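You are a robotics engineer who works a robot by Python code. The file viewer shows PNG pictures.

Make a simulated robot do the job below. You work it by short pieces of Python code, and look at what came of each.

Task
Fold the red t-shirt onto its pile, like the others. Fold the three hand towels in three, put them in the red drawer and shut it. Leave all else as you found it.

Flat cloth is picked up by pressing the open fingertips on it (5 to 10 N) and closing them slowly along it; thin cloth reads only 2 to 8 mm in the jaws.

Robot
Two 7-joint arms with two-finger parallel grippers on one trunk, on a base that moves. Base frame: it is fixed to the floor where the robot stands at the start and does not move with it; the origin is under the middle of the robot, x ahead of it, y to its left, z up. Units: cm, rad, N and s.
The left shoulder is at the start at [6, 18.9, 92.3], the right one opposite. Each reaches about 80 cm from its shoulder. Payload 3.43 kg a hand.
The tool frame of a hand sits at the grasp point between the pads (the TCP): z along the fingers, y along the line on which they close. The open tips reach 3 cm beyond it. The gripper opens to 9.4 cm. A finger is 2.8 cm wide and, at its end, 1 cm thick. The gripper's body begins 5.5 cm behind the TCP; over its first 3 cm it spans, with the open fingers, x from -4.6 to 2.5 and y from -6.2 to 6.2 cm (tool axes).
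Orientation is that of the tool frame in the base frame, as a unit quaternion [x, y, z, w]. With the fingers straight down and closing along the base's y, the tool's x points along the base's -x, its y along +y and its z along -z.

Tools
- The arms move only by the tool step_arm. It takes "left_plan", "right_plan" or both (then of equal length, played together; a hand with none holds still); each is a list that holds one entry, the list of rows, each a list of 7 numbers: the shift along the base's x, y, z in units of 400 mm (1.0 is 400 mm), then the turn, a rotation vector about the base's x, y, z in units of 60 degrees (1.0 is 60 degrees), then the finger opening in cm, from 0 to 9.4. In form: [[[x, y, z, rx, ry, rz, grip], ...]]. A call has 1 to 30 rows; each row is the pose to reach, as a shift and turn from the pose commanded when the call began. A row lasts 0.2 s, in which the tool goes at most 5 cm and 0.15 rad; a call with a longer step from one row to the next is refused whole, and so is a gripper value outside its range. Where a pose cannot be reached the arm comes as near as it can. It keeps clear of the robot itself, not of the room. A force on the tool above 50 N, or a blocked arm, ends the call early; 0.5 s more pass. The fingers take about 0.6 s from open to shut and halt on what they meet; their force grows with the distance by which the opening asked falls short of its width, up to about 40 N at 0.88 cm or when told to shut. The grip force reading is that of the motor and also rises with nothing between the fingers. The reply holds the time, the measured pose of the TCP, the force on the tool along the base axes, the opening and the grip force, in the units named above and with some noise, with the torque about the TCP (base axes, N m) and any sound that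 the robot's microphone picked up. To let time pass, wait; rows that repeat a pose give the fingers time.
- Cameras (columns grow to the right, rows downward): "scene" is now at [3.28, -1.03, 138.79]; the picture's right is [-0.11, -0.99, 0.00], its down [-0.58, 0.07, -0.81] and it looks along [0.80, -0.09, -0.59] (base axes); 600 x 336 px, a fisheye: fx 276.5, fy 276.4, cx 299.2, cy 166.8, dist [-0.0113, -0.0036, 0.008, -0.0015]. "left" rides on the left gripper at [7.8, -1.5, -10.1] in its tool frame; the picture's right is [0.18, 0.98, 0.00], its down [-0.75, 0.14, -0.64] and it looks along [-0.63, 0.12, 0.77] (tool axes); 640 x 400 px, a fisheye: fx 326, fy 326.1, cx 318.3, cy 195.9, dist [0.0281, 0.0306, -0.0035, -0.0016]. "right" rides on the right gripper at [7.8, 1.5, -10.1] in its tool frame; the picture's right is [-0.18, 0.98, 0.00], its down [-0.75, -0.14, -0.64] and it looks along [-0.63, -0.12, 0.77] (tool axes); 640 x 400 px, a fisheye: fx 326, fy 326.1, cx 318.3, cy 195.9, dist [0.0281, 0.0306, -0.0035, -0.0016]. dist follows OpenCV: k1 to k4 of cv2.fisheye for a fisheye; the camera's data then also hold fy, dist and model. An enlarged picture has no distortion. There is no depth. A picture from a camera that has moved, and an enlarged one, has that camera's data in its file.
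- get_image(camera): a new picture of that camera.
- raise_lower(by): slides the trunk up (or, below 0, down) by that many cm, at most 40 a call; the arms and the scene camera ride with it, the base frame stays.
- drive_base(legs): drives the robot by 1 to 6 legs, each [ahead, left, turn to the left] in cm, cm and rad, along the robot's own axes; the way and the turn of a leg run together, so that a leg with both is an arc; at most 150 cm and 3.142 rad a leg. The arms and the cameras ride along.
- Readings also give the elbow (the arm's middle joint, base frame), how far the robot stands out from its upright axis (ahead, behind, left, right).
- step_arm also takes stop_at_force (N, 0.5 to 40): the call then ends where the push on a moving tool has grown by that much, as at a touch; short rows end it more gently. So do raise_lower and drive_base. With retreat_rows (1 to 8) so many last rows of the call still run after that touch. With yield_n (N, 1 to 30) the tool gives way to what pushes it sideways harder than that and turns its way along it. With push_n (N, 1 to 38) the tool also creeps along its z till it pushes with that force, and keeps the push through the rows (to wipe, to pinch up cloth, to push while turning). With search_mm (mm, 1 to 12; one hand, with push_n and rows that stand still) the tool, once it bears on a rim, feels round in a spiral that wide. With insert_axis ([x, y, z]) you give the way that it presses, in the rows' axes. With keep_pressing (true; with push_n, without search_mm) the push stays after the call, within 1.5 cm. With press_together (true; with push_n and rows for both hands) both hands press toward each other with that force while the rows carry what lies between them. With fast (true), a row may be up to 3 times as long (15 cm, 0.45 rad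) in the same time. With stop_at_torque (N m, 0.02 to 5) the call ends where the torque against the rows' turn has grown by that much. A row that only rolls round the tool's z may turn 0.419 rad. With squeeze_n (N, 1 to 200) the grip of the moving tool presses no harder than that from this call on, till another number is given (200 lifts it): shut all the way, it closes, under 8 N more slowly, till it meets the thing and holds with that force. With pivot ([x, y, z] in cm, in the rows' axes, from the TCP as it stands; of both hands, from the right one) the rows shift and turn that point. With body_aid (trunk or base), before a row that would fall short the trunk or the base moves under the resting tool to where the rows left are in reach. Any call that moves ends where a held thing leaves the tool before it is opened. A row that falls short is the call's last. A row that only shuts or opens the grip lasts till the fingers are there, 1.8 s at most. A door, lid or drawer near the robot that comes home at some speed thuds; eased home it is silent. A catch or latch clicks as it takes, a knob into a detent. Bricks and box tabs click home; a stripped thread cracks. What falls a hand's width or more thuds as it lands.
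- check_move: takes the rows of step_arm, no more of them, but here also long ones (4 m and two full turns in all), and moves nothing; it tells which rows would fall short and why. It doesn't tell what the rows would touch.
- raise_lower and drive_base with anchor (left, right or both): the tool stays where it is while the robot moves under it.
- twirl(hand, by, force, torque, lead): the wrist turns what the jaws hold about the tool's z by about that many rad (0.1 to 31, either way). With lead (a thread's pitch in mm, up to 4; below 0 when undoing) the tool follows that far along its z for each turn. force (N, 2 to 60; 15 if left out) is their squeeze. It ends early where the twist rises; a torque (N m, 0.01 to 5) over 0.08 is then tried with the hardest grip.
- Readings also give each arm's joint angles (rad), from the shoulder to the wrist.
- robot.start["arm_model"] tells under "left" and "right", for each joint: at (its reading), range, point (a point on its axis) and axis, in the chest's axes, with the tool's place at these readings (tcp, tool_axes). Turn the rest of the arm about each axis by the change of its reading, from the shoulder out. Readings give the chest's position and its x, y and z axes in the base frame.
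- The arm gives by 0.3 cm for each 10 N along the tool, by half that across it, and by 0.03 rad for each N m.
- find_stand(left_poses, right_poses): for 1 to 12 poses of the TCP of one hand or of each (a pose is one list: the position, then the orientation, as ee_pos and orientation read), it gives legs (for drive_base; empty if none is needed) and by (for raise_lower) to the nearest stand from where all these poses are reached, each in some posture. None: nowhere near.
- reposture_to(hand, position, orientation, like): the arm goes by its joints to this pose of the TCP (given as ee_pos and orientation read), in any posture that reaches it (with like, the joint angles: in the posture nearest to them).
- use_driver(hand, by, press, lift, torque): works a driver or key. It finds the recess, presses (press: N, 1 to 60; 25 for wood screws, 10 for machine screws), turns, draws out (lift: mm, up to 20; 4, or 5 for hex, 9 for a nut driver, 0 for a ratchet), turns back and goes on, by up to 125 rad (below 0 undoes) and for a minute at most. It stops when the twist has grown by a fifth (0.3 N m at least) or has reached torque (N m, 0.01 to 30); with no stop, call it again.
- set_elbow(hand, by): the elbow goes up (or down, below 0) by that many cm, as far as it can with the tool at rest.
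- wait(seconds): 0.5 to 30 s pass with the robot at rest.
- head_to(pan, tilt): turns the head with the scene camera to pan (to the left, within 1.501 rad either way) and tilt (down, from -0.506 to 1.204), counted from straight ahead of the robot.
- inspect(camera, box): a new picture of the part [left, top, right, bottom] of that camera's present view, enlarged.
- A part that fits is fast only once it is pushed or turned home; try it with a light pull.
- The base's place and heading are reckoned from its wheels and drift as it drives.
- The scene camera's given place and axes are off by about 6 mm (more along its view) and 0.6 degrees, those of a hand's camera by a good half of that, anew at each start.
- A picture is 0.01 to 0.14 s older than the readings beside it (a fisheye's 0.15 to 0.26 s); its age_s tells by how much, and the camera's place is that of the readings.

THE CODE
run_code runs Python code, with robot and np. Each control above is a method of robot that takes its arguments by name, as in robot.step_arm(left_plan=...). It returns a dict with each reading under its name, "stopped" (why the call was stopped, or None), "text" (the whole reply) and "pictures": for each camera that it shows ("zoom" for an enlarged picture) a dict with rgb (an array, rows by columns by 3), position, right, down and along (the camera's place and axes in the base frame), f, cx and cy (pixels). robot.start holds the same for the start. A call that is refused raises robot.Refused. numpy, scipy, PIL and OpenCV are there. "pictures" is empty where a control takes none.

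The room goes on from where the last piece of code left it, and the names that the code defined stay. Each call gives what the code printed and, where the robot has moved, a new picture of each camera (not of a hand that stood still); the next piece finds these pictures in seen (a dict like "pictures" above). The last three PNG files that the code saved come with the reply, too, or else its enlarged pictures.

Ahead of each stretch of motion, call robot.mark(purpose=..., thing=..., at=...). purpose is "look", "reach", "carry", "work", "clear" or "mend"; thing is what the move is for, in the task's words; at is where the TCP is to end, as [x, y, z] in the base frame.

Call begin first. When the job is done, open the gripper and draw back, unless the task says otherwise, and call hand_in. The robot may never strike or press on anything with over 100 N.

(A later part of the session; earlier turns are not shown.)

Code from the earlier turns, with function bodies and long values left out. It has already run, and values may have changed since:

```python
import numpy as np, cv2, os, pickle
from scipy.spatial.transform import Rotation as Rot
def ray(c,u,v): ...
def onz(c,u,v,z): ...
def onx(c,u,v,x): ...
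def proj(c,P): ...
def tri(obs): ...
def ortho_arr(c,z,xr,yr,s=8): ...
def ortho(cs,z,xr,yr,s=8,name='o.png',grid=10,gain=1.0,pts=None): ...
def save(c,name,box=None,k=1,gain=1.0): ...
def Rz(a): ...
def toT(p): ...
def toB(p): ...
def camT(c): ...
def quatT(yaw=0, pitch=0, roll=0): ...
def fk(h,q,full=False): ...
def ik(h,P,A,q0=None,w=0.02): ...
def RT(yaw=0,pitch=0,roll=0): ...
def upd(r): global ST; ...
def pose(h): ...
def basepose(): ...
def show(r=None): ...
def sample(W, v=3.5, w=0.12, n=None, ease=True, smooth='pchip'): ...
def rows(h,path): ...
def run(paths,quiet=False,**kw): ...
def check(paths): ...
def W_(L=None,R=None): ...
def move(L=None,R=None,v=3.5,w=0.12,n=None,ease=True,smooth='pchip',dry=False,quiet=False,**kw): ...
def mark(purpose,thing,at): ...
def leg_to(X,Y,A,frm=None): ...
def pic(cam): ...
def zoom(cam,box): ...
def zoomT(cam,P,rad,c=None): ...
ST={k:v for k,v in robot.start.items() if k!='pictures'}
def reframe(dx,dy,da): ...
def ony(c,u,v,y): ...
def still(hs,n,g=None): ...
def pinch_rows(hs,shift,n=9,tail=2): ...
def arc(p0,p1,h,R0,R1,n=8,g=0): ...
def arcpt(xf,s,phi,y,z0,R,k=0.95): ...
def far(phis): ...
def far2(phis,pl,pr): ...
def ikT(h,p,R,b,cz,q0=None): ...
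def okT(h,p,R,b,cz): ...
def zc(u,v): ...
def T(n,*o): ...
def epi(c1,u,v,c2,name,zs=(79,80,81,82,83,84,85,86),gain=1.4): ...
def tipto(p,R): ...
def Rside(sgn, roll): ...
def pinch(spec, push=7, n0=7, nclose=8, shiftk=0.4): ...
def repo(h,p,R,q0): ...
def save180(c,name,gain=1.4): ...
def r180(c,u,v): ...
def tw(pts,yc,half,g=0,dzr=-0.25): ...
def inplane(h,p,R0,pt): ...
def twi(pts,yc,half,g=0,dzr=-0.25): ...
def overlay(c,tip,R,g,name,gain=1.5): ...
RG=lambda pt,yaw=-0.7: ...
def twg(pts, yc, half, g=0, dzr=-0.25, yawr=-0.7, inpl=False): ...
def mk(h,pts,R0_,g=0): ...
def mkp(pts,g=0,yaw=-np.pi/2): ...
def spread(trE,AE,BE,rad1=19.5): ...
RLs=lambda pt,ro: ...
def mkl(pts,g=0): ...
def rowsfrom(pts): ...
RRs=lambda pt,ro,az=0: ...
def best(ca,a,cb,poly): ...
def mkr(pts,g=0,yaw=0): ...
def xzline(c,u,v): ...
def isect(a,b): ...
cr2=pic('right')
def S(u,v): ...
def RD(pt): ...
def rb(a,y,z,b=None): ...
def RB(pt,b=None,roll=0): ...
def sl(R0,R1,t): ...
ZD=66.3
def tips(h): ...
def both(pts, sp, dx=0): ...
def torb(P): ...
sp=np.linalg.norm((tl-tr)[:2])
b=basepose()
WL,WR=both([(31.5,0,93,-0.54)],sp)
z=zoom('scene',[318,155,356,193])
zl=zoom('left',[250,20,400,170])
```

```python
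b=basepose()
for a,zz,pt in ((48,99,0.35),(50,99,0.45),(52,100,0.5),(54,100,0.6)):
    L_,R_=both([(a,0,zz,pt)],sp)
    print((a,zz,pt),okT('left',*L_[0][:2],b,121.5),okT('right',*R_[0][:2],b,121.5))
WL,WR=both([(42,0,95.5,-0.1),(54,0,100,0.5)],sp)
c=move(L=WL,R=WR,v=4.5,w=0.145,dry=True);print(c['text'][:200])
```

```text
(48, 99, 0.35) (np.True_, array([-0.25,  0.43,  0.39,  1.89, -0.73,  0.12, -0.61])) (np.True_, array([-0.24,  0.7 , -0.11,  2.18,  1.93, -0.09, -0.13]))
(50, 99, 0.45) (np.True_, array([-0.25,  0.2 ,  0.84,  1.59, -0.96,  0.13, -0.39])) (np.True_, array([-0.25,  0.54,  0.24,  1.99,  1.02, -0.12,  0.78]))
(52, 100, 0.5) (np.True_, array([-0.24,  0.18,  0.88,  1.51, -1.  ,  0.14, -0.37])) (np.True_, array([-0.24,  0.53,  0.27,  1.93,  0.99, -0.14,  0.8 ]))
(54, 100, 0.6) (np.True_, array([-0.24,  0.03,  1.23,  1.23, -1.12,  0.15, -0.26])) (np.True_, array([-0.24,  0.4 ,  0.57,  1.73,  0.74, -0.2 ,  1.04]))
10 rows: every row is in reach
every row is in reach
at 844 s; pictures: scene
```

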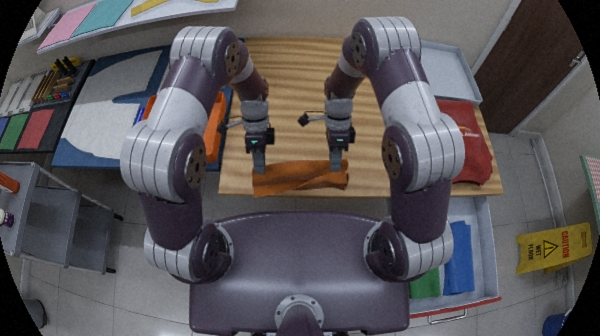

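```python
def both_ip(pts,sp):
    out={}
    for h,s in (('left',1),('right',-1)):
        W=[]
        for q in pts:
            t=rb(q[0],q[1]+s*sp/2,q[2]+0.12*s)
            A=inplane(h,t,RB(0),q[3]) if q[3]>0 else RB(q[3])
            W.append((tipto(t,A),A,0))
        out[h]=W
    return out['left'],out['right']
for a,zz,pt in ((54,100,0.45),(58,102,0.45),(60,102,0.5),(62,102,0.55),(64,102,0.6)):
    L_,R_=both_ip([(a,0,zz,pt)],sp)
    print((a,zz,pt),okT('left',*L_[0][:2],b,121.5),okT('right',*R_[0][:2],b,121.5))
```

```text
(54, 100, 0.45) (np.True_, array([-0.18,  0.48,  0.43,  1.71, -0.  ,  0.08, -1.39])) (np.True_, array([-0.17,  0.51,  0.38,  1.74,  0.  ,  0.07,  1.74]))
(58, 102, 0.45) (np.True_, array([-0.16,  0.56,  0.33,  1.58, -0.  ,  0.22, -1.41])) (np.True_, array([-0.16,  0.58,  0.3 ,  1.6 ,  0.  ,  0.21,  1.73]))
(60, 102, 0.5) (np.True_, array([-0.16,  0.6 ,  0.32,  1.54, -0.  ,  0.18, -1.41])) (np.True_, array([-0.16,  0.62,  0.29,  1.56,  0.  ,  0.17,  1.73]))
(62, 102, 0.55) (np.True_, array([-0.15,  0.64,  0.31,  1.49, -0.  ,  0.15, -1.42])) (np.True_, array([-0.15,  0.66,  0.28,  1.52,  0.  ,  0.14,  1.72]))
(64, 102, 0.6) (np.True_, array([-0.15,  0.68,  0.3 ,  1.45, -0.  ,  0.11, -1.42])) (np.True_, array([-0.15,  0.71,  0.26,  1.47,  0.  ,  0.1 ,  1.71]))
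at 844 s; pictures: none, as the robot has not moved
```

```python
WL,WR=both_ip([(44,0,96,-0.08),(58,0,102,0.47)],sp)
c=move(L=WL,R=WR,v=4.5,w=0.145,dry=True);print(c['text'][:200])
if 'every row' in c['text']:
    mark('mend','orange hand towel',WL[-1][0])
    r=move(L=WL,R=WR,v=4.5,w=0.145)
    print(ST['right_joint angles'],ST['left_joint angles'])
    z=zoom('scene',[245,70,355,150]);save(z,'a.png',gain=1.6)
```

```text
9 rows: every row is in reach
every row is in reach
left p [ 30.26  93.57 104.77] z-ax [ 0.44 -0.07 -0.89] y-ax [0.9  0.01 0.44] F [-0.2  1.3  0.7] gap 1.07 gf 32.2
right p [ 30.2   72.32 104.62] z-ax [ 0.44  0.07 -0.89] y-ax [ 0.9  -0.01  0.44] F [ 0.7  1.2 -0.7] gap 0.88 gf 34.2
t 846.0 base [-26.48  83.04  -0.  ] chest z 121.54
  > left joints allow a turn about the tool's z of: [1.571, -4.363]
  > right joints allow a turn about the tool's z of: [1.222, -4.712]
  > stops so far: 1
[-0.168, 0.543, 0.353, 1.588, 0.0, 0.194, 1.731] [-0.157, 0.412, 0.602, 1.417, -0.003, 0.244, -1.412]
at 847 s; pictures: scene, right, left, a.png
```

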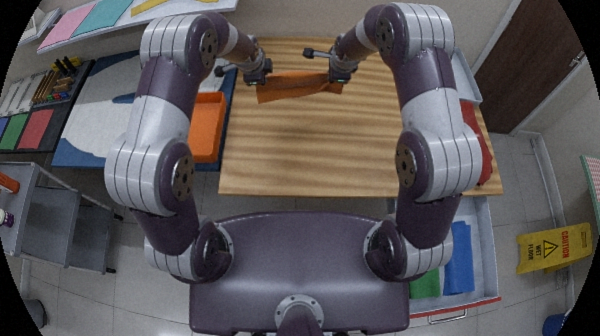

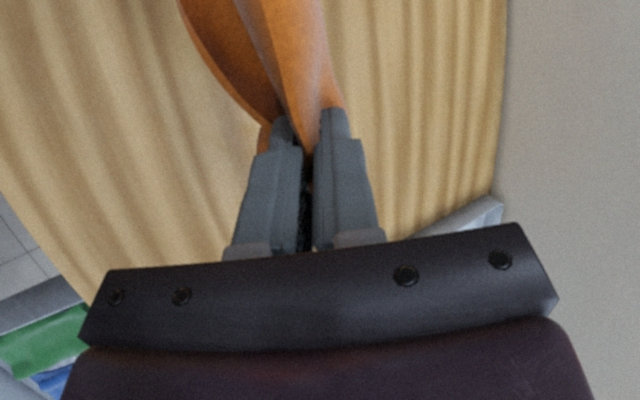

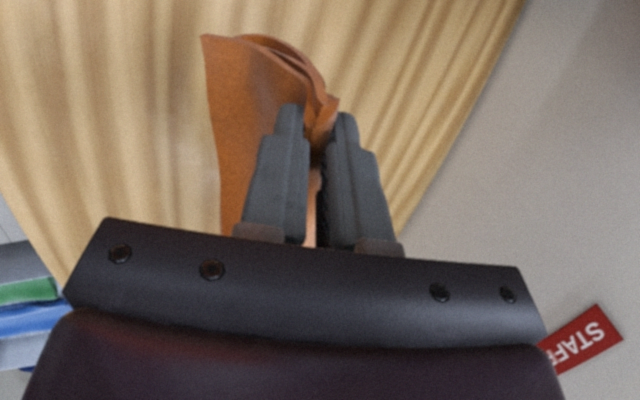

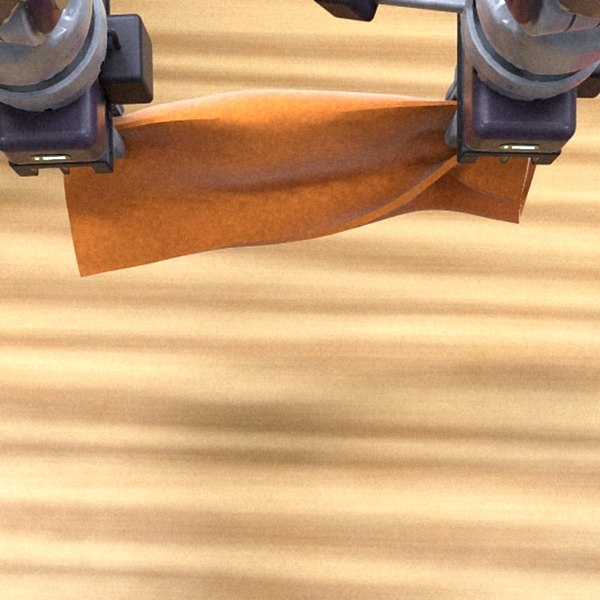

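```python
WL,WR=both_ip([(46,0,97,0.02),(34,0,93.5,-0.4)],sp)
c=move(L=WL,R=WR,v=3.5,w=0.13,dry=True);print(c['text'][:200])
if 'every row' in c['text']:
    mark('carry','orange hand towel',WL[-1][0])
    r=move(L=WL,R=WR,v=3.5,w=0.13)
    z=zoom('scene',[235,115,370,200]);save(z,'a.png',gain=1.5)
```

```text
9 rows: every row is in reach
every row is in reach
left p [ 8.65 93.31 96.42] z-ax [-0.39  0.   -0.92] y-ax [ 0.92 -0.   -0.39] F [-0.6 -1.4 -1.5] gap 0.99 gf 28.9
right p [ 8.67 72.57 96.16] z-ax [-0.38  0.   -0.92] y-ax [ 0.92 -0.   -0.38] F [ 0.3  0.  -0.9] gap 0.86 gf 33.2
t 849.5 base [-26.48  83.04  -0.  ] chest z 121.52
  > left joints allow a turn about the tool's z of: [1.571, -4.363]
  > right joints allow a turn about the tool's z of: [1.222, -4.712]
  > stops so far: 1
at 850 s; pictures: scene, right, left, a.png
```

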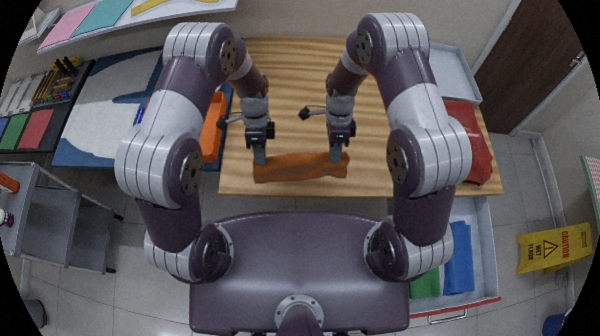

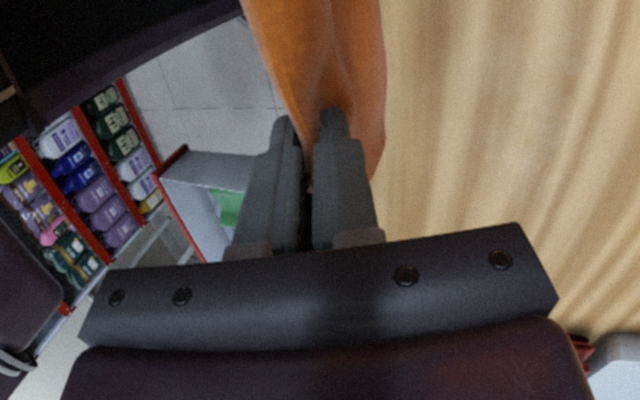

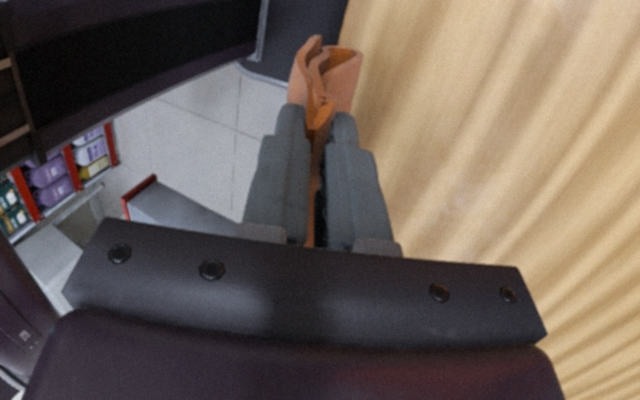

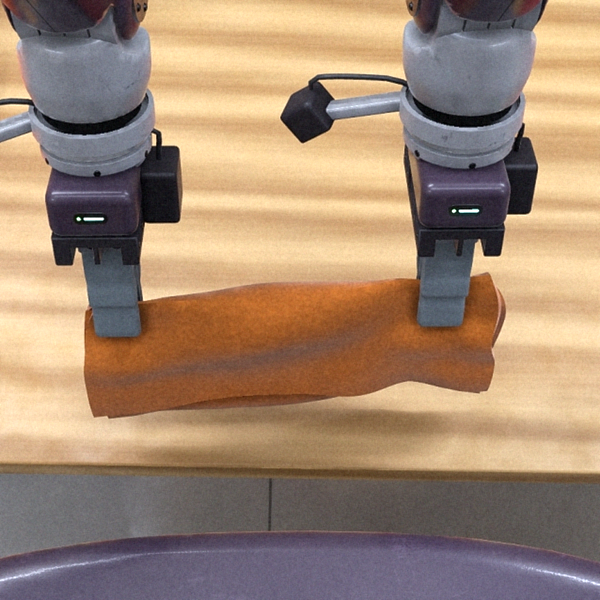

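```python
z2=zoom('left',[250,15,400,165]);save(z2,'b.png',gain=1.2)
mark('carry','orange hand towel',(-21.5,42,96))
r=upd(robot.drive_base(legs=[leg_to(-21.0,76.9,-1.605)]));show(r)
cr=pic('right');cl=pic('left');cs=pic('scene')
z=zoom('scene',[225,100,375,220]);save(z,'a.png',gain=1.3)
```

```text
left p [-12.79  40.97  96.39] z-ax [ 0.02  0.39 -0.92] y-ax [-0.05 -0.92 -0.39] F [-1.6  0.7 -1.6] gap 0.86 gf 40.0
right p [-33.55  42.12  96.06] z-ax [ 0.03  0.38 -0.92] y-ax [-0.06 -0.92 -0.38] F [ 0.6 -0.2 -1.2] gap 0.86 gf 32.5
t 854.8 base [-20.98  77.08  -1.64] chest z 121.53
  > stops so far: 1
at 855 s; pictures: scene, right, left, b.png, a.png
```

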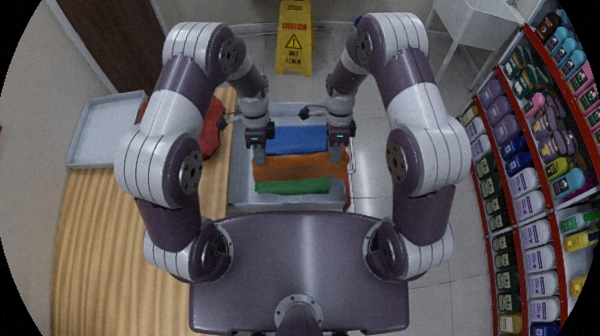

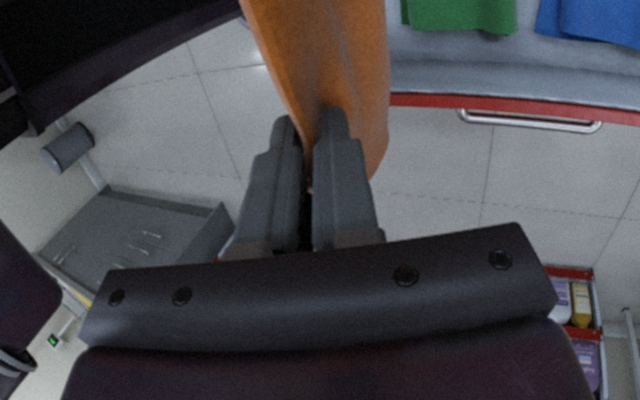

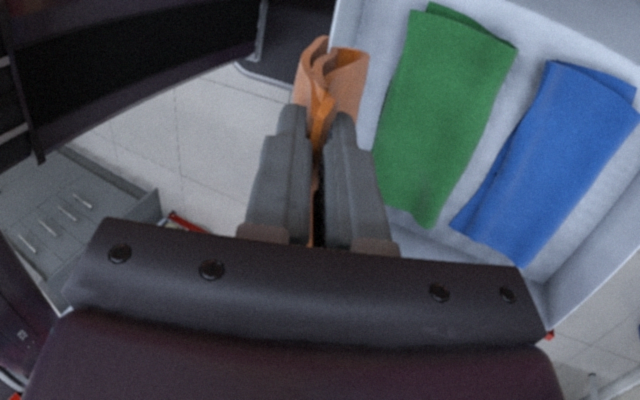

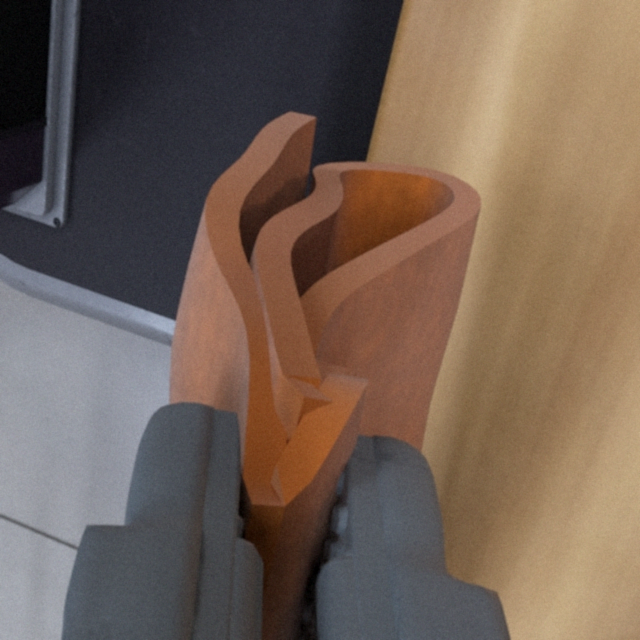

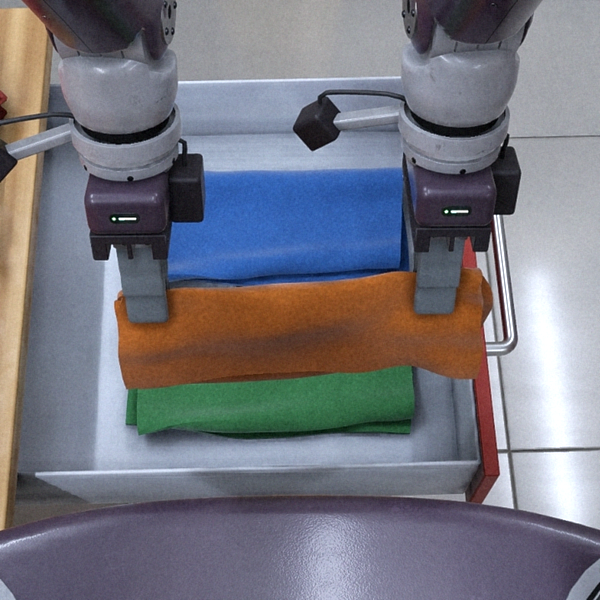

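```python
for n,c,u,v,zz in (('g near L',cl,410,11,67.5),('g far L',cl,518,49,67.5),('g far R',cl,428,230,67.5),('g near R r',cr,402,24,67.5),('g far R r',cr,516,33,67.5),('g near L s',z,138,434,67.5),('g near R s',z,412,433,67),('front floor r',cr,400,60,ZD),('front floor r',cr,630,77,ZD),('tbl',z,48,10,78.4),('tbl',z,12,520,78.4),('near wall',cl,337,5,74.3),('b near R',cl,450,224,67),('b near L',cl,547,62,67.3)):
    print(n,torb(onz(c,u,v,zz)))
print(torb(tips('left')),torb(tips('right')))
z2=zoom('left',[250,15,400,165]);save(z2,'b.png',gain=1.2)
```

```text
g near L [33.4 15.6 67.5]
g far L [46.  16.  67.5]
g far R [ 46.2 -12.   67.5]
g near R r [ 34.1 -10.3  67.5]
g far R r [ 46.5 -11.   67.5]
g near L s [32.6 15.3 67.5]
g near R s [ 33. -11.  67.]
front floor r [ 33.3 -15.   66.3]
front floor r [ 60.9 -14.8  66.3]
tbl [74.5 25.7 78.4]
tbl [21.6 23.4 78.4]
near wall [27.2 14.6 74.3]
b near R [48.8 -9.8 67. ]
b near L [49.7 16.  67.3]
[34.3 10.6 93.6] [ 34.6 -10.2  93.3]
at 855 s; pictures: b.png
```

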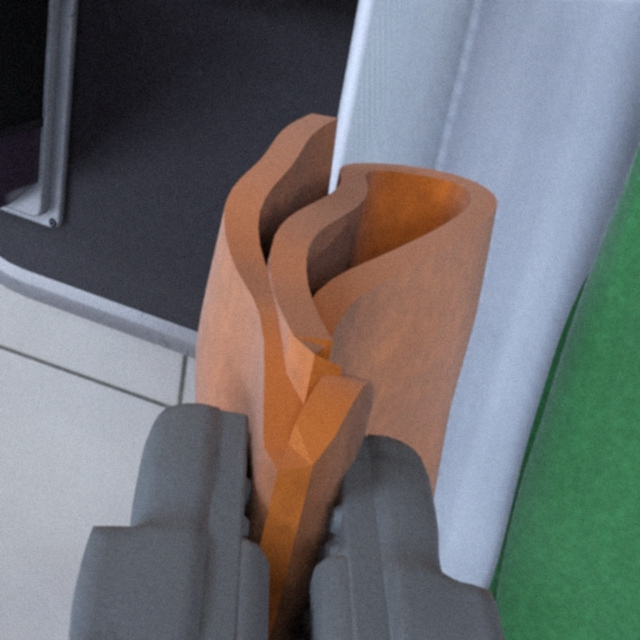

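```python
yc=2.4
P1=[(33.8,yc*0.8,86.5,-0.33),(33.2,yc,80.3,-0.28),(34.8,yc,77.2,-0.27),(39.3,yc,73.4,-0.24),(43.1,yc,69.9,-0.22)]
WL,WR=both(P1,sp)
c=move(L=WL,R=WR,v=2.0,dry=True);print(c['text'][:200])
if 'every row' in c['text']:
    mark('carry','orange hand towel',WL[-1][0])
    r=move(L=WL,R=WR,v=2.0)
    z=zoom('scene',[235,115,365,215]);save(z,'a.png',gain=1.4)
```

```text
16 rows: every row is in reach
every row is in reach
left p [-11.12  32.57  73.01] z-ax [ 0.02  0.22 -0.97] y-ax [-0.07 -0.97 -0.22] F [-0.8  0.7 -0.6] gap 0.84 gf 39.3
right p [-31.85  34.07  72.78] z-ax [ 0.01  0.22 -0.98] y-ax [-0.07 -0.97 -0.22] F [ 0.2  0.1 -0.6] gap 0.86 gf 33.1
t 858.7 base [-20.98  77.09  -1.64] chest z 121.53
  > left joints allow a turn about the tool's z of: [1.396, -4.363]
  > right joints allow a turn about the tool's z of: [1.222, -4.712]
  > stops so far: 1
at 859 s; pictures: scene, right, left, a.png
```

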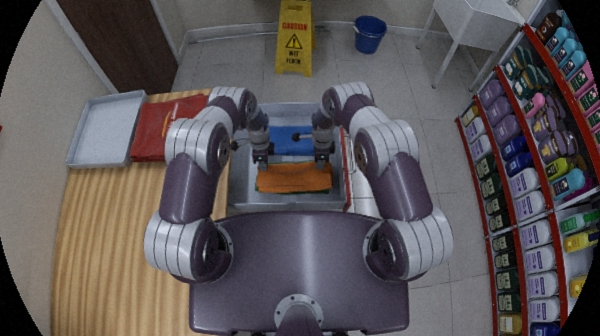

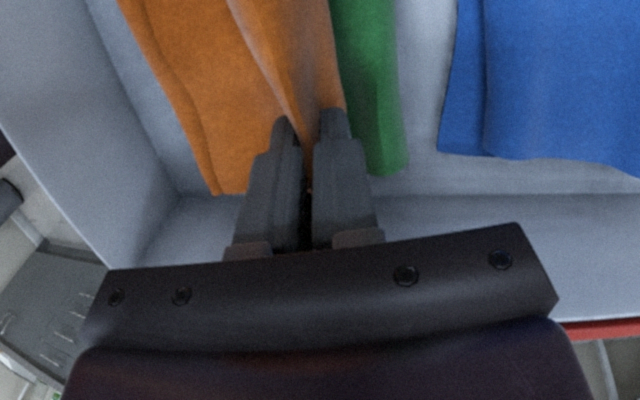

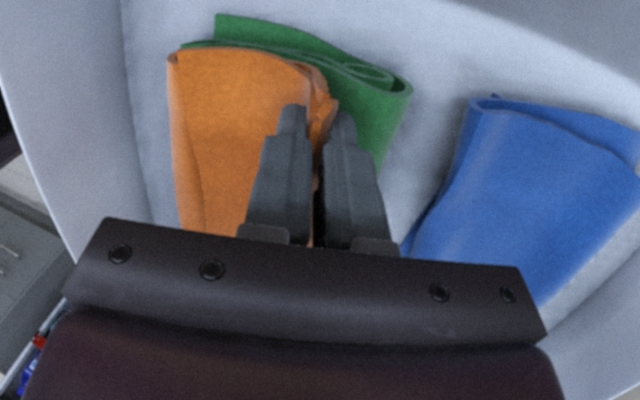

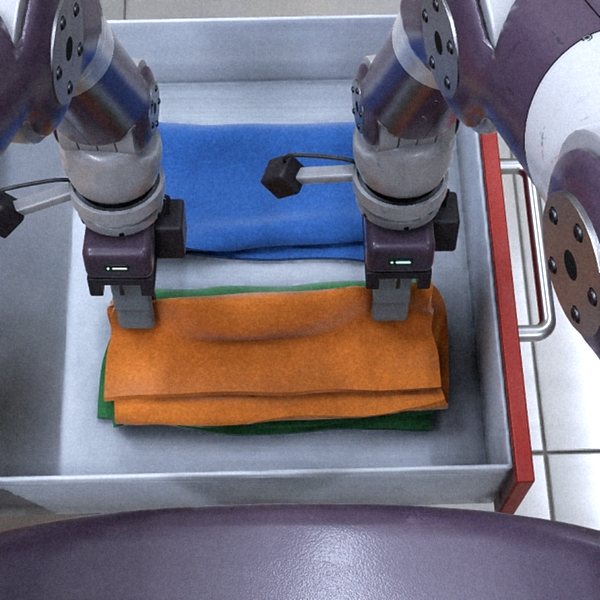

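```python
P2=[(43.8,yc,69.8,-0.22,2.2),(45.0,yc,70.0,-0.19,5.2),(45.6,yc,71.8,-0.16,5.5),(45.6,yc,78,-0.13,5.5),(44.5,yc,88,-0.1,4)]
WL,WR=both(P2,sp)
c=move(L=WL,R=WR,v=3,dry=True);print(c['text'][:200])
mark('clear','orange hand towel',WL[-1][0])
if 'every row' in c['text']:
    r=move(L=WL[:2],R=WR[:2],n=5,ease=False,quiet=True)
    r=move(L=WL[2:],R=WR[2:],v=3)
z=zoom('scene',[235,115,365,215]);save(z,'a.png',gain=1.4)
```

```text
11 rows: every row is in reach
every row is in reach
left p [-11.19  31.48  91.18] z-ax [ 0.    0.1  -0.99] y-ax [-0.07 -0.99 -0.1 ] F [-0.1  0.2 -0.4] gap 4.09 gf 0.0
right p [-32.04  32.93  90.88] z-ax [ 0.01  0.1  -1.  ] y-ax [-0.07 -0.99 -0.1 ] F [-0.3 -0.1 -0.5] gap 4.07 gf 0.1
t 863.0 base [-20.98  77.09  -1.64] chest z 121.53
  > left joints allow a turn about the tool's z of: [1.571, -4.363]
  > right joints allow a turn about the tool's z of: [1.222, -4.712]
  > stops so far: 1
at 863 s; pictures: scene, right, left, a.png
```

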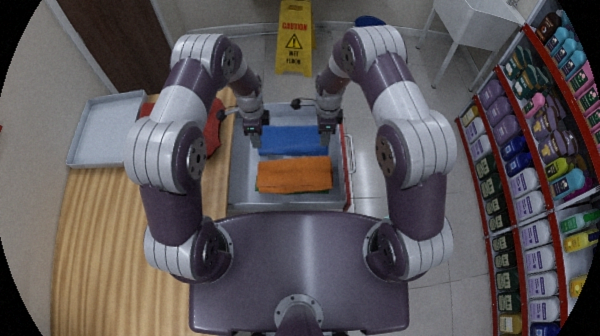

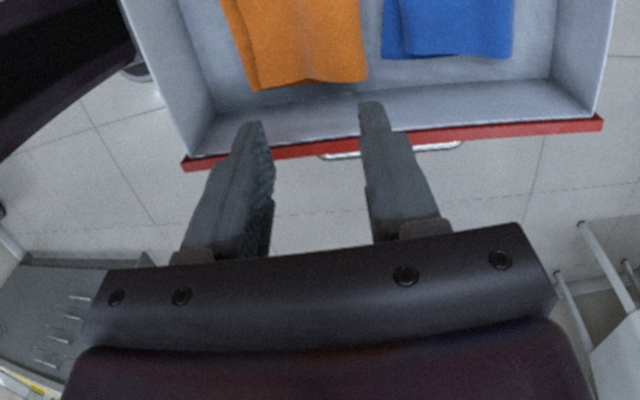

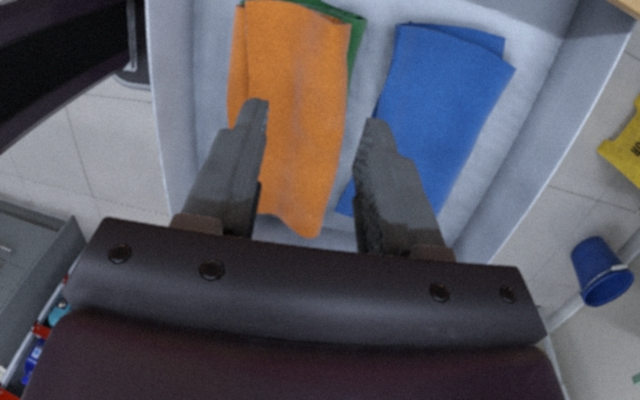

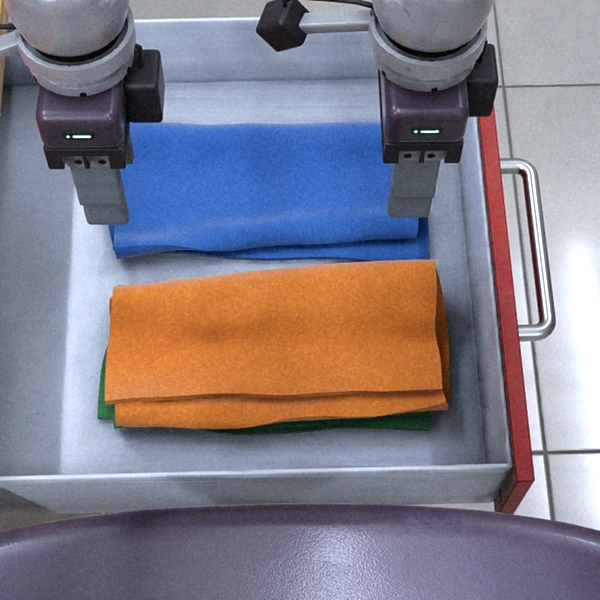

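```python
cr=pic('right');cl=pic('left')
zl=zoom('left',[220,0,390,110]);save(zl,'a.png',gain=1.2)
zs=zoom('scene',[248,150,298,200]);save(zs,'b.png',gain=1.4)
zt=zoom('scene',[295,148,345,198]);save(zt,'c.png',gain=1.4)
for n,u,v in (('far L',113,286),('far R',436,261),('near L top',105,402),('near R top',442,390),('near L',116,424),('near R',448,410),('far mid',280,268),('near mid',280,422)):
    print(n,torb(onz(z,u,v,69.3)))
for n,a_,b_ in (('far R',(z,436,261),(cr,368,80)),('near R top',(z,442,390),(cr,261,88)),('far R L',(cl,320,237),(cr,368,80))):
    T(n,a_,b_)
```

```text
far L [45.  15.6 69.3]
far R [ 47.5 -11.8  69.3]
near L top [34.6 15.6 69.3]
near R top [ 35.8 -11.8  69.3]
near L [32.7 14.6 69.3]
near R [ 34.1 -12.2  69.3]
far mid [46.7  1.5 69.3]
near mid [33.   1.4 69.3]
far R [-35.8   30.99  70.36] [0.08, 0.08]
near R top [-35.02  42.12  69.  ] [0.15, 0.15]
far R L [-35.6   30.78  71.02] [0.17, 0.17]
at 863 s; pictures: a.png, b.png, c.png
```

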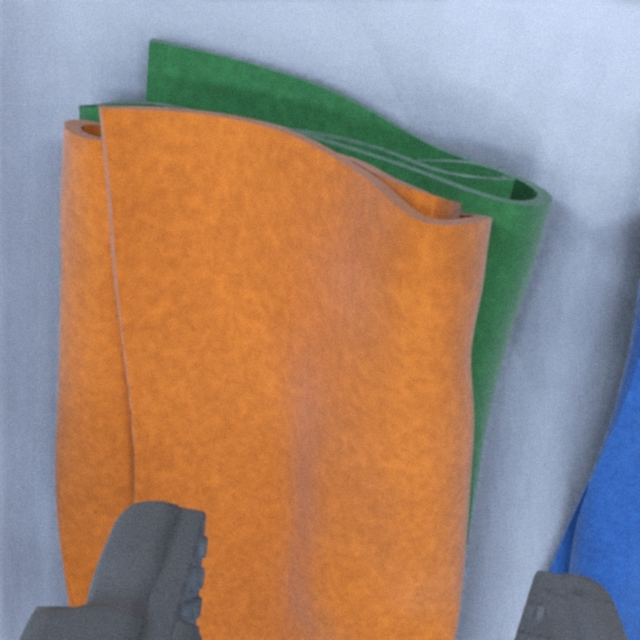

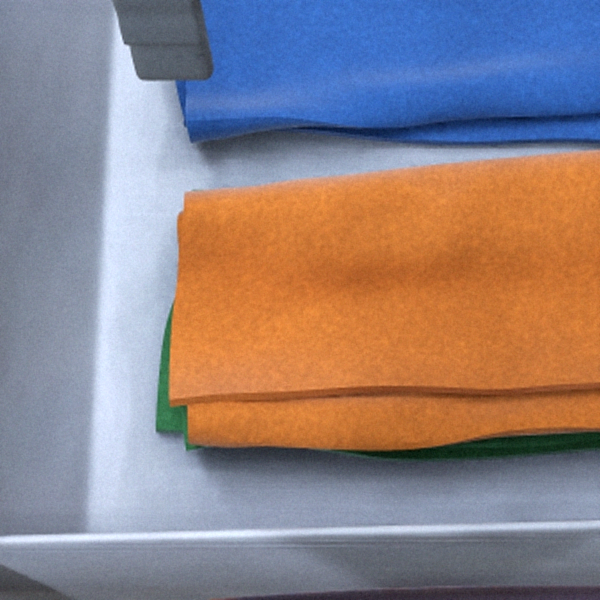

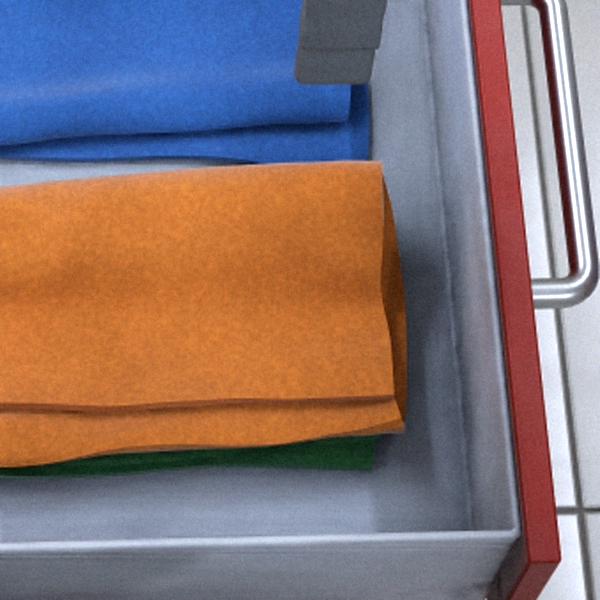

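```python
f1=onz(cr,182,170,75.4);f2=onz(cr,603,129,75.4);print(np.round(f1,1),np.round(f2,1))
u_=(f1-f2);u_[2]=0;u_/=np.linalg.norm(u_);din=np.array([u_[1],-u_[0],0]);ang=np.arctan2(din[1],din[0]);print(din,ang)
fc=(f1+f2)/2;fc[2]=72.8;print(fc)
def RP(ang,t=0.7): return Rz(ang)@Rot.from_rotvec([0,-t,0]).as_matrix()@Rz(-np.pi/2)@RT(-np.pi/2,0)
A=RP(ang);print(np.round(A,2))
q0=np.array([0.3,1.2,0.3,1.3,1.3,0.6,0.2])
for st in ((-21,77,-1.3),(-19,72,-1.35),(-18,70,-1.35),(-19,70,-1.25),(-16,72,-1.45)):
    print(st)
    for d in (-3,15,30,42.5):
        print('  ',d,ikT('right',tipto(fc+d*din,A),A,st,121.5,q0)[0].round(2),np.round(ikT('right',tipto(fc+d*din,A),A,st,121.5,q0)[1],2))
```

```text
[-39.3  51.6  75.4] [-41.6   8.   75.4]
[ 1.   -0.05  0.  ] -0.05254653660576134
[-40.42  29.76  72.8 ]
[[ 0.76 -0.05  0.64]
 [-0.04 -1.   -0.03]
 [ 0.64  0.   -0.76]]
(-21, 77, -1.3)
   -3 [0.8  1.53 0.23 1.13 0.87 0.85 0.31] 0.0
   15 [0.35 1.4  0.39 1.25 1.42 0.71 0.16] 0.0
   30 [-0.04  1.44  0.35  1.15  1.7   0.65  0.31] 0.0
   42.5 [-0.3   1.64  0.14  0.93  1.62  0.55  0.71] 0.0
(-19, 72, -1.35)
   -3 [0.84 1.47 0.29 1.22 0.86 0.8  0.19] 0.0
   15 [ 0.36  1.33  0.51  1.33  1.52  0.7  -0.04] 0.0
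   30 [-0.09  1.34  0.51  1.24  1.87  0.68  0.08] 0.0
   42.5 [-0.38  1.48  0.33  1.07  1.9   0.57  0.4 ] 0.0
(-18, 70, -1.35)
   -3 [0.89 1.45 0.31 1.26 0.84 0.78 0.15] 0.0
   15 [ 0.4   1.29  0.57  1.36  1.54  0.69 -0.12] 0.0
   30 [-0.08  1.3   0.58  1.28  1.94  0.7  -0.02] 0.0
   42.5 [-0.39  1.41  0.42  1.12  2.02  0.6   0.27] 0.0
(-19, 70, -1.25)
   -3 [1.02 1.42 0.34 1.3  0.85 0.75 0.1 ] 0.0
   15 [ 0.51  1.27  0.62  1.38  1.58  0.69 -0.2 ] 0.0
   30 [ 0.01  1.27  0.62  1.31  2.    0.72 -0.09] 0.0
   42.5 [-0.31  1.37  0.47  1.15  2.1   0.62  0.19] 0.0
(-16, 72, -1.45)
   -3 [0.76 1.53 0.23 1.13 0.78 0.87 0.29] 0.0
   15 [0.31 1.37 0.44 1.3  1.39 0.71 0.06] 0.0
   30 [-0.12  1.37  0.46  1.23  1.76  0.68  0.13] 0.0
   42.5 [-0.41  1.49  0.31  1.07  1.82  0.59  0.42] 0.0
at 863 s; pictures: none, as the robot has not moved
```

```python
st=np.array([-20,73.5,-1.33]);b=basepose()
pre=fc-4.5*din;pre[2]=84
loc=Rz(-st[2])@(pre-np.array([st[0],st[1],0]));Aloc=Rz(-st[2])@A
tR_=rb(*loc);AR=Rz(b[2])@Aloc;print(np.round(loc,1),np.round(tR_,1))
pr,Rr=pose('right');pl,Rl=pose('left')
WR=[((pr+tipto(tR_,AR))/2+np.array([0,0,1.5]),sl(Rr,AR,0.5),1.5),(tipto(tR_,AR),AR,0)]
AL=RB(-0.1);WL=[(tipto(rb(39,16,95),AL),AL,4),(tipto(rb(33,21,99),AL),AL,4)]
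c=move(L=WL,R=WR,v=3.5,dry=True);print(c['text'][:300])
if 'every row' in c['text']:
    mark('reach','red drawer',tipto(pre,A))
    r=move(L=WL,R=WR,v=3.5,quiet=True)
    r=upd(robot.drive_base(legs=[leg_to(*st)]));show(r)
    print(ST['right_joint angles'])
```

```text
[ 36.3 -34.6  84. ] [-57.9  43.2  84. ]
11 rows: every row is in reach
every row is in reach
left p [  8.14  45.96 101.86] z-ax [-0.02  0.1  -1.  ] y-ax [ 0.23 -0.97 -0.1 ] F [-0.1  0.3 -0.2] gap 4.09 gf 0.1
right p [-47.03  30.05  86.31] z-ax [ 0.64 -0.04 -0.76] y-ax [-0.06 -1.   -0.  ] F [ 0.1 -0.3 -0.6] gap 0.0 gf 31.8
t 868.0 base [-19.45  72.91  -1.33] chest z 121.52
  > stops so far: 1
[0.873, 0.899, 0.738, 1.208, 0.773, 0.892, 0.321]
at 868 s; pictures: scene, right, left
```

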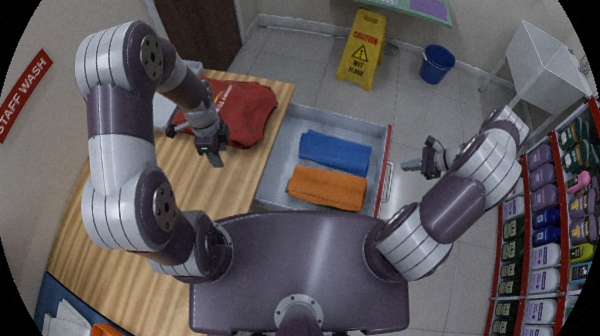

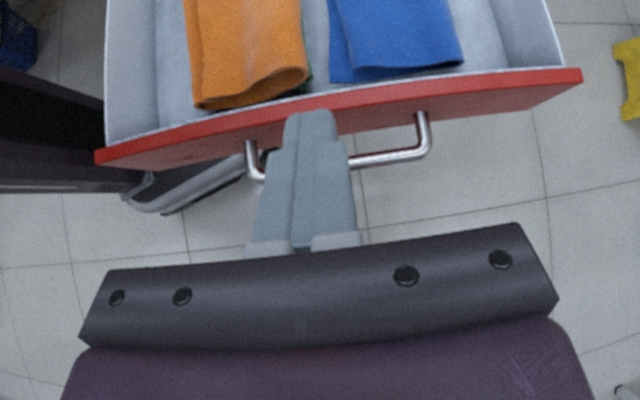

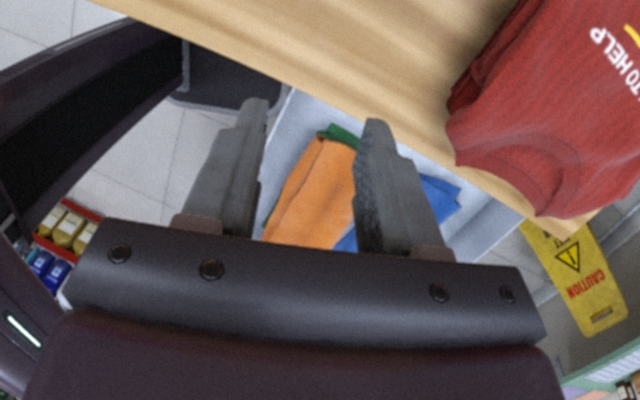

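```python
cr=pic('right');cl=pic('left');cs=pic('scene')
f1=onz(cr,95,164,75.4);f2=onz(cr,583,82,75.4);print(np.round(f1,1),np.round(f2,1),np.linalg.norm(f1-f2))
u_=(f1-f2);u_[2]=0;u_/=np.linalg.norm(u_);din=np.array([u_[1],-u_[0],0]);ang=np.arctan2(din[1],din[0]);print(din,ang)
fc=(f1+f2)/2;fc[2]=73.0;print(fc)
print('table edge',np.round(onz(cl,100,3,78.4),1),np.round(onz(cl,300,90,78.4),1),np.round(onz(cl,556,237,78.4),1))
print('bar',np.round(onz(cr,255,175,69.5),1),np.round(onz(cr,422,152,69.5),1))
A=RP(ang)
W=[(tipto(fc-2.8*din+np.array([0,0,2.5]),A),A,0),(tipto(fc-1.0*din+np.array([0,0,0.2]),A),A,0),(tipto(fc+3*din,A),A,0),(tipto(fc+20*din,A),A,0),(tipto(fc+43*din,A),A,0)]
print(move(R=W,v=3,dry=True)['text'][:300])
```

```text
[-40.1  51.5  75.4] [-42.5   7.6  75.4] 43.96152145444022
[ 1.   -0.05  0.  ] -0.05315837929636433
[-41.3   29.55  73.  ]
table edge [ 3.3 74.2 78.4] [ 1.9 48.1 78.4] [-0.1  2.8 78.4]
bar [-44.1  37.6  69.5] [-45.2  22.   69.5]
21 rows: every row is in reach
every row is in reach
at 868 s; pictures: scene
```

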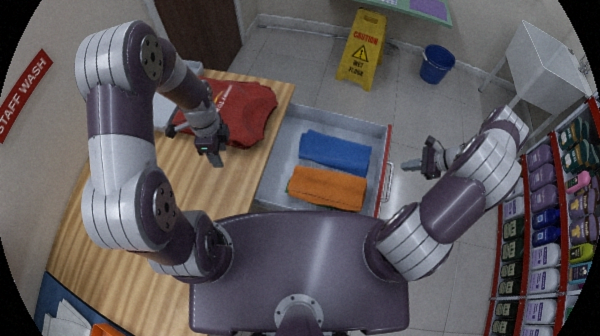

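```python
fc[2]=72.7
W1=[(tipto(fc-3.0*din+np.array([0,0,2.5]),A),A,0),(tipto(fc-1.6*din+np.array([0,0,0.1]),A),A,0)]
mark('reach','red drawer',W1[-1][0])
r=move(R=W1,v=2.5,quiet=True)
W2=[(tipto(fc+37.5*din,A),A,0)]
mark('work','red drawer',W2[-1][0])
r=move(R=W2,v=1.8)
print(ST['right_joint angles'])
```

```text
left p [  8.17  46.05 101.89] z-ax [-0.02  0.1  -1.  ] y-ax [ 0.23 -0.97 -0.1 ] F [ 0.1  0.2 -0.3] gap 4.09 gf 0.1
right p [-6.06 27.84 74.91] z-ax [ 0.63 -0.03 -0.77] y-ax [-0.05 -1.   -0.  ] F [-7.8  3.2 -3.8] gap 0.0 gf 31.2
t 874.9 base [-19.45  72.91  -1.33] chest z 121.52
  > right joints allow a turn about the tool's z of: [2.793, -3.84]
  > stops so far: 1
[-0.244, 1.269, 0.775, 0.819, 1.754, 0.586, 0.44]
at 875 s; pictures: scene, right
```

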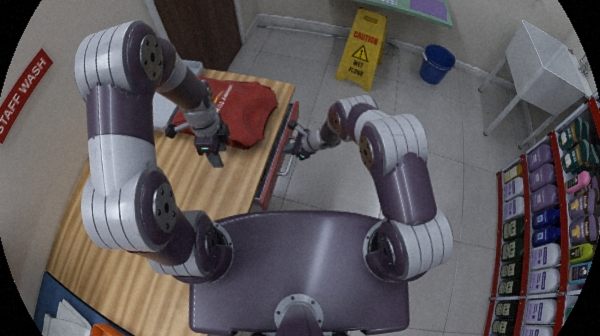

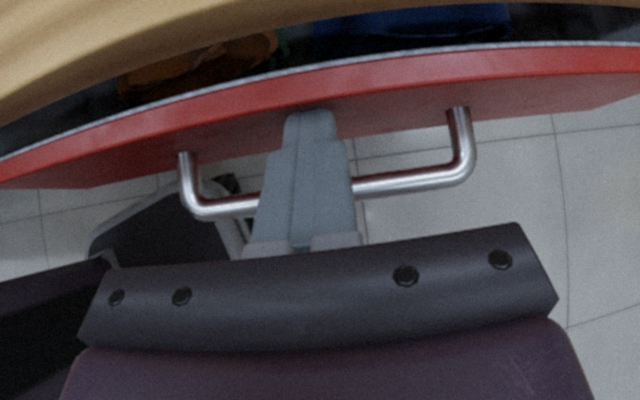

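```python
p,R=pose('right')
mark('work','red drawer',p+4*din)
r=move(R=[(p+5.5*din,R,0)],v=0.35,ease=False,stop_at_force=12)
print(r['text'][-350:]);print('travel',np.dot(tips('right')-fc,din)+0.9)
```

```text
STOPPED: stopped in row 12 (right hand): the force on the tool changed by as much as was asked; the commanded pose now lies on the row's line, as far along as the tool got
left p [  8.22  46.09 101.9 ] z-ax [-0.02  0.1  -1.  ] y-ax [ 0.23 -0.97 -0.1 ] F [ 0.   0.  -0.2] gap 4.09 gf 0.1
right p [-2.97 27.67 74.9 ] z-ax [ 0.63 -0.04 -0.77] y-ax [-0.05 -1.    0.  ] F [-4.6  0.1 -2.2] gap 0.0 gf 31.2
t 877.9 base [-19.44  72.9   -1.33] chest z 121.53
  > right joints allow a turn about the tool's z of: [2.618, -4.014]
  > heard: thud
  > stops so far: 1
  > stopped in row 12 (right hand): the force on the tool changed by as much as was asked; the commanded pose now lies on the row's line, as far along as the tool got
7.0]
chest position: [64.44, 49.48, 121.53]
chest axes: [[0.0012, -1.0, -0.0016], [1.0, 0.0012, 0.0002], [-0.0002, -0.0016, 1.0]]
head pan, tilt: [0.002, 1.15]
heard: thud
stops so far: 1
stopped in row 12 (right hand): the force on the tool changed by as much as was asked; the commanded pose now lies on the row's line, as far along as the tool got
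travel 41.185831121407375
at 878 s; pictures: scene, right
```

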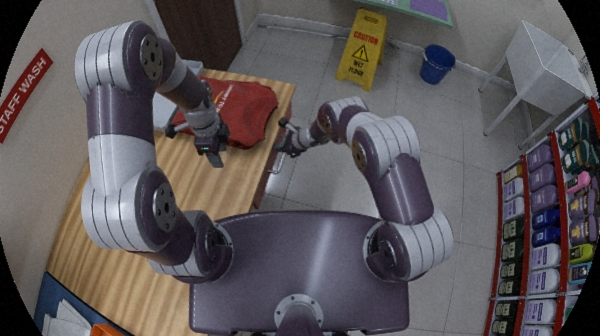

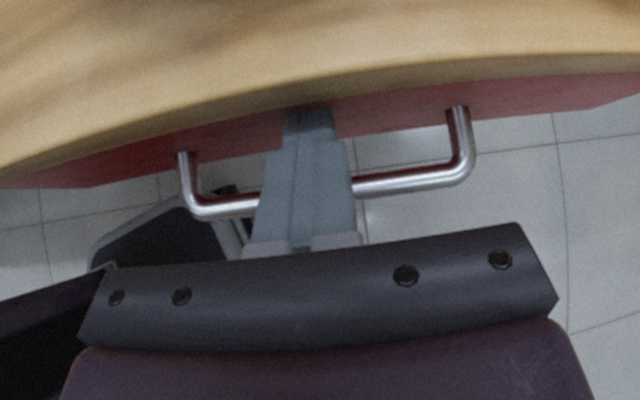

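```python
cr=pic('right')
save(cr,'a.png',box=(160,30,500,240),k=3,gain=1.8);save(cr2,'b.png',box=(240,0,580,250),k=3,gain=1.8)
print(np.round(cr['position'],1),np.round(cr2['position'],1))
```

```text
[-3.5 26.2 87.6] [-9.3 35.9 81.9]
at 878 s; pictures: a.png, b.png
```

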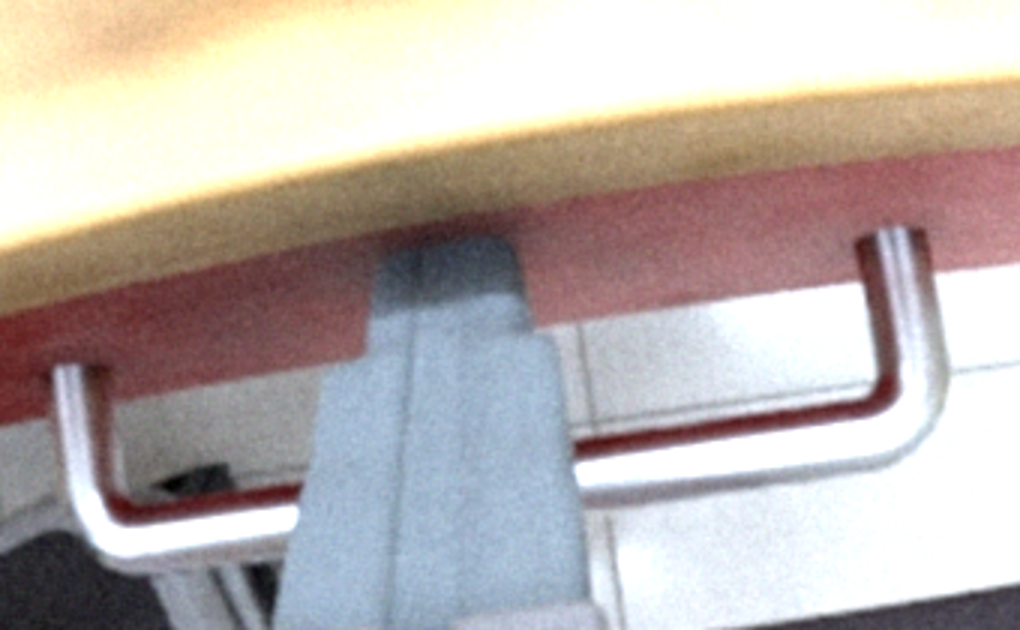

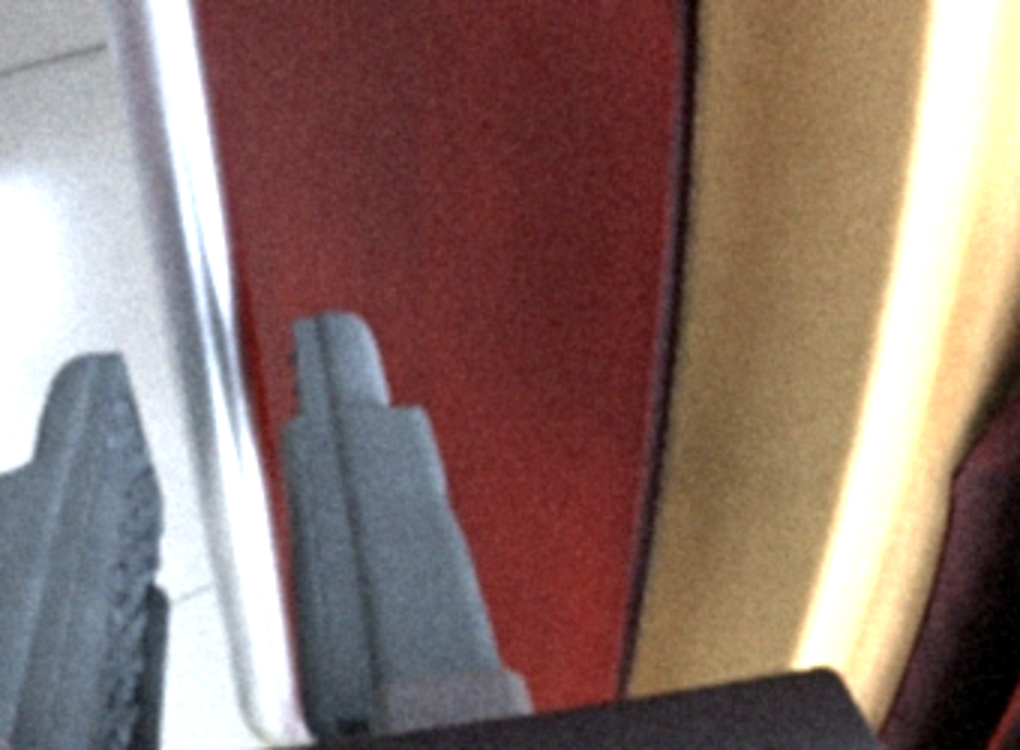

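```python
p,R=pose('right');pl,Rl=pose('left')
Rf=RP(ang,0.55)
WR=[(p-3*din+np.array([0,0,1.5]),R,0),(p-10*din+np.array([0,0,6]),R,4),(p-19*din+np.array([0,2,11]),Rf,9)]
WL=[(pl,Rl,4),(pl,Rl,6.5),(pl,Rl,9)]
c=move(L=WL,R=WR,v=3,dry=True);print(c['text'][:200])
if 'every row' in c['text']:
    mark('clear','red drawer',WR[-1][0])
    r=move(L=WL,R=WR,v=3)
zr=zoom('right',[120,0,520,140]);save(zr,'a.png',gain=1.3)
zs=zoom('scene',[150,55,310,215]);save(zs,'b.png',gain=1.4)
```

```text
10 rows: every row is in reach
every row is in reach
left p [  8.05  46.   101.89] z-ax [-0.02  0.1  -0.99] y-ax [ 0.23 -0.97 -0.1 ] F [-0.1  0.2 -0.1] gap 8.86 gf 0.0
right p [-21.89  30.47  85.91] z-ax [ 0.54 -0.03 -0.84] y-ax [-0.05 -1.    0.  ] F [ 0.1  0.1 -0.7] gap 9.01 gf 0.2
t 881.0 base [-19.45  72.91  -1.33] chest z 121.54
  > left joints allow a turn about the tool's z of: [1.396, -4.538]
  > right joints allow a turn about the tool's z of: [3.142, -3.665]
  > stops so far: 1
at 881 s; pictures: scene, right, left, a.png, b.png
```

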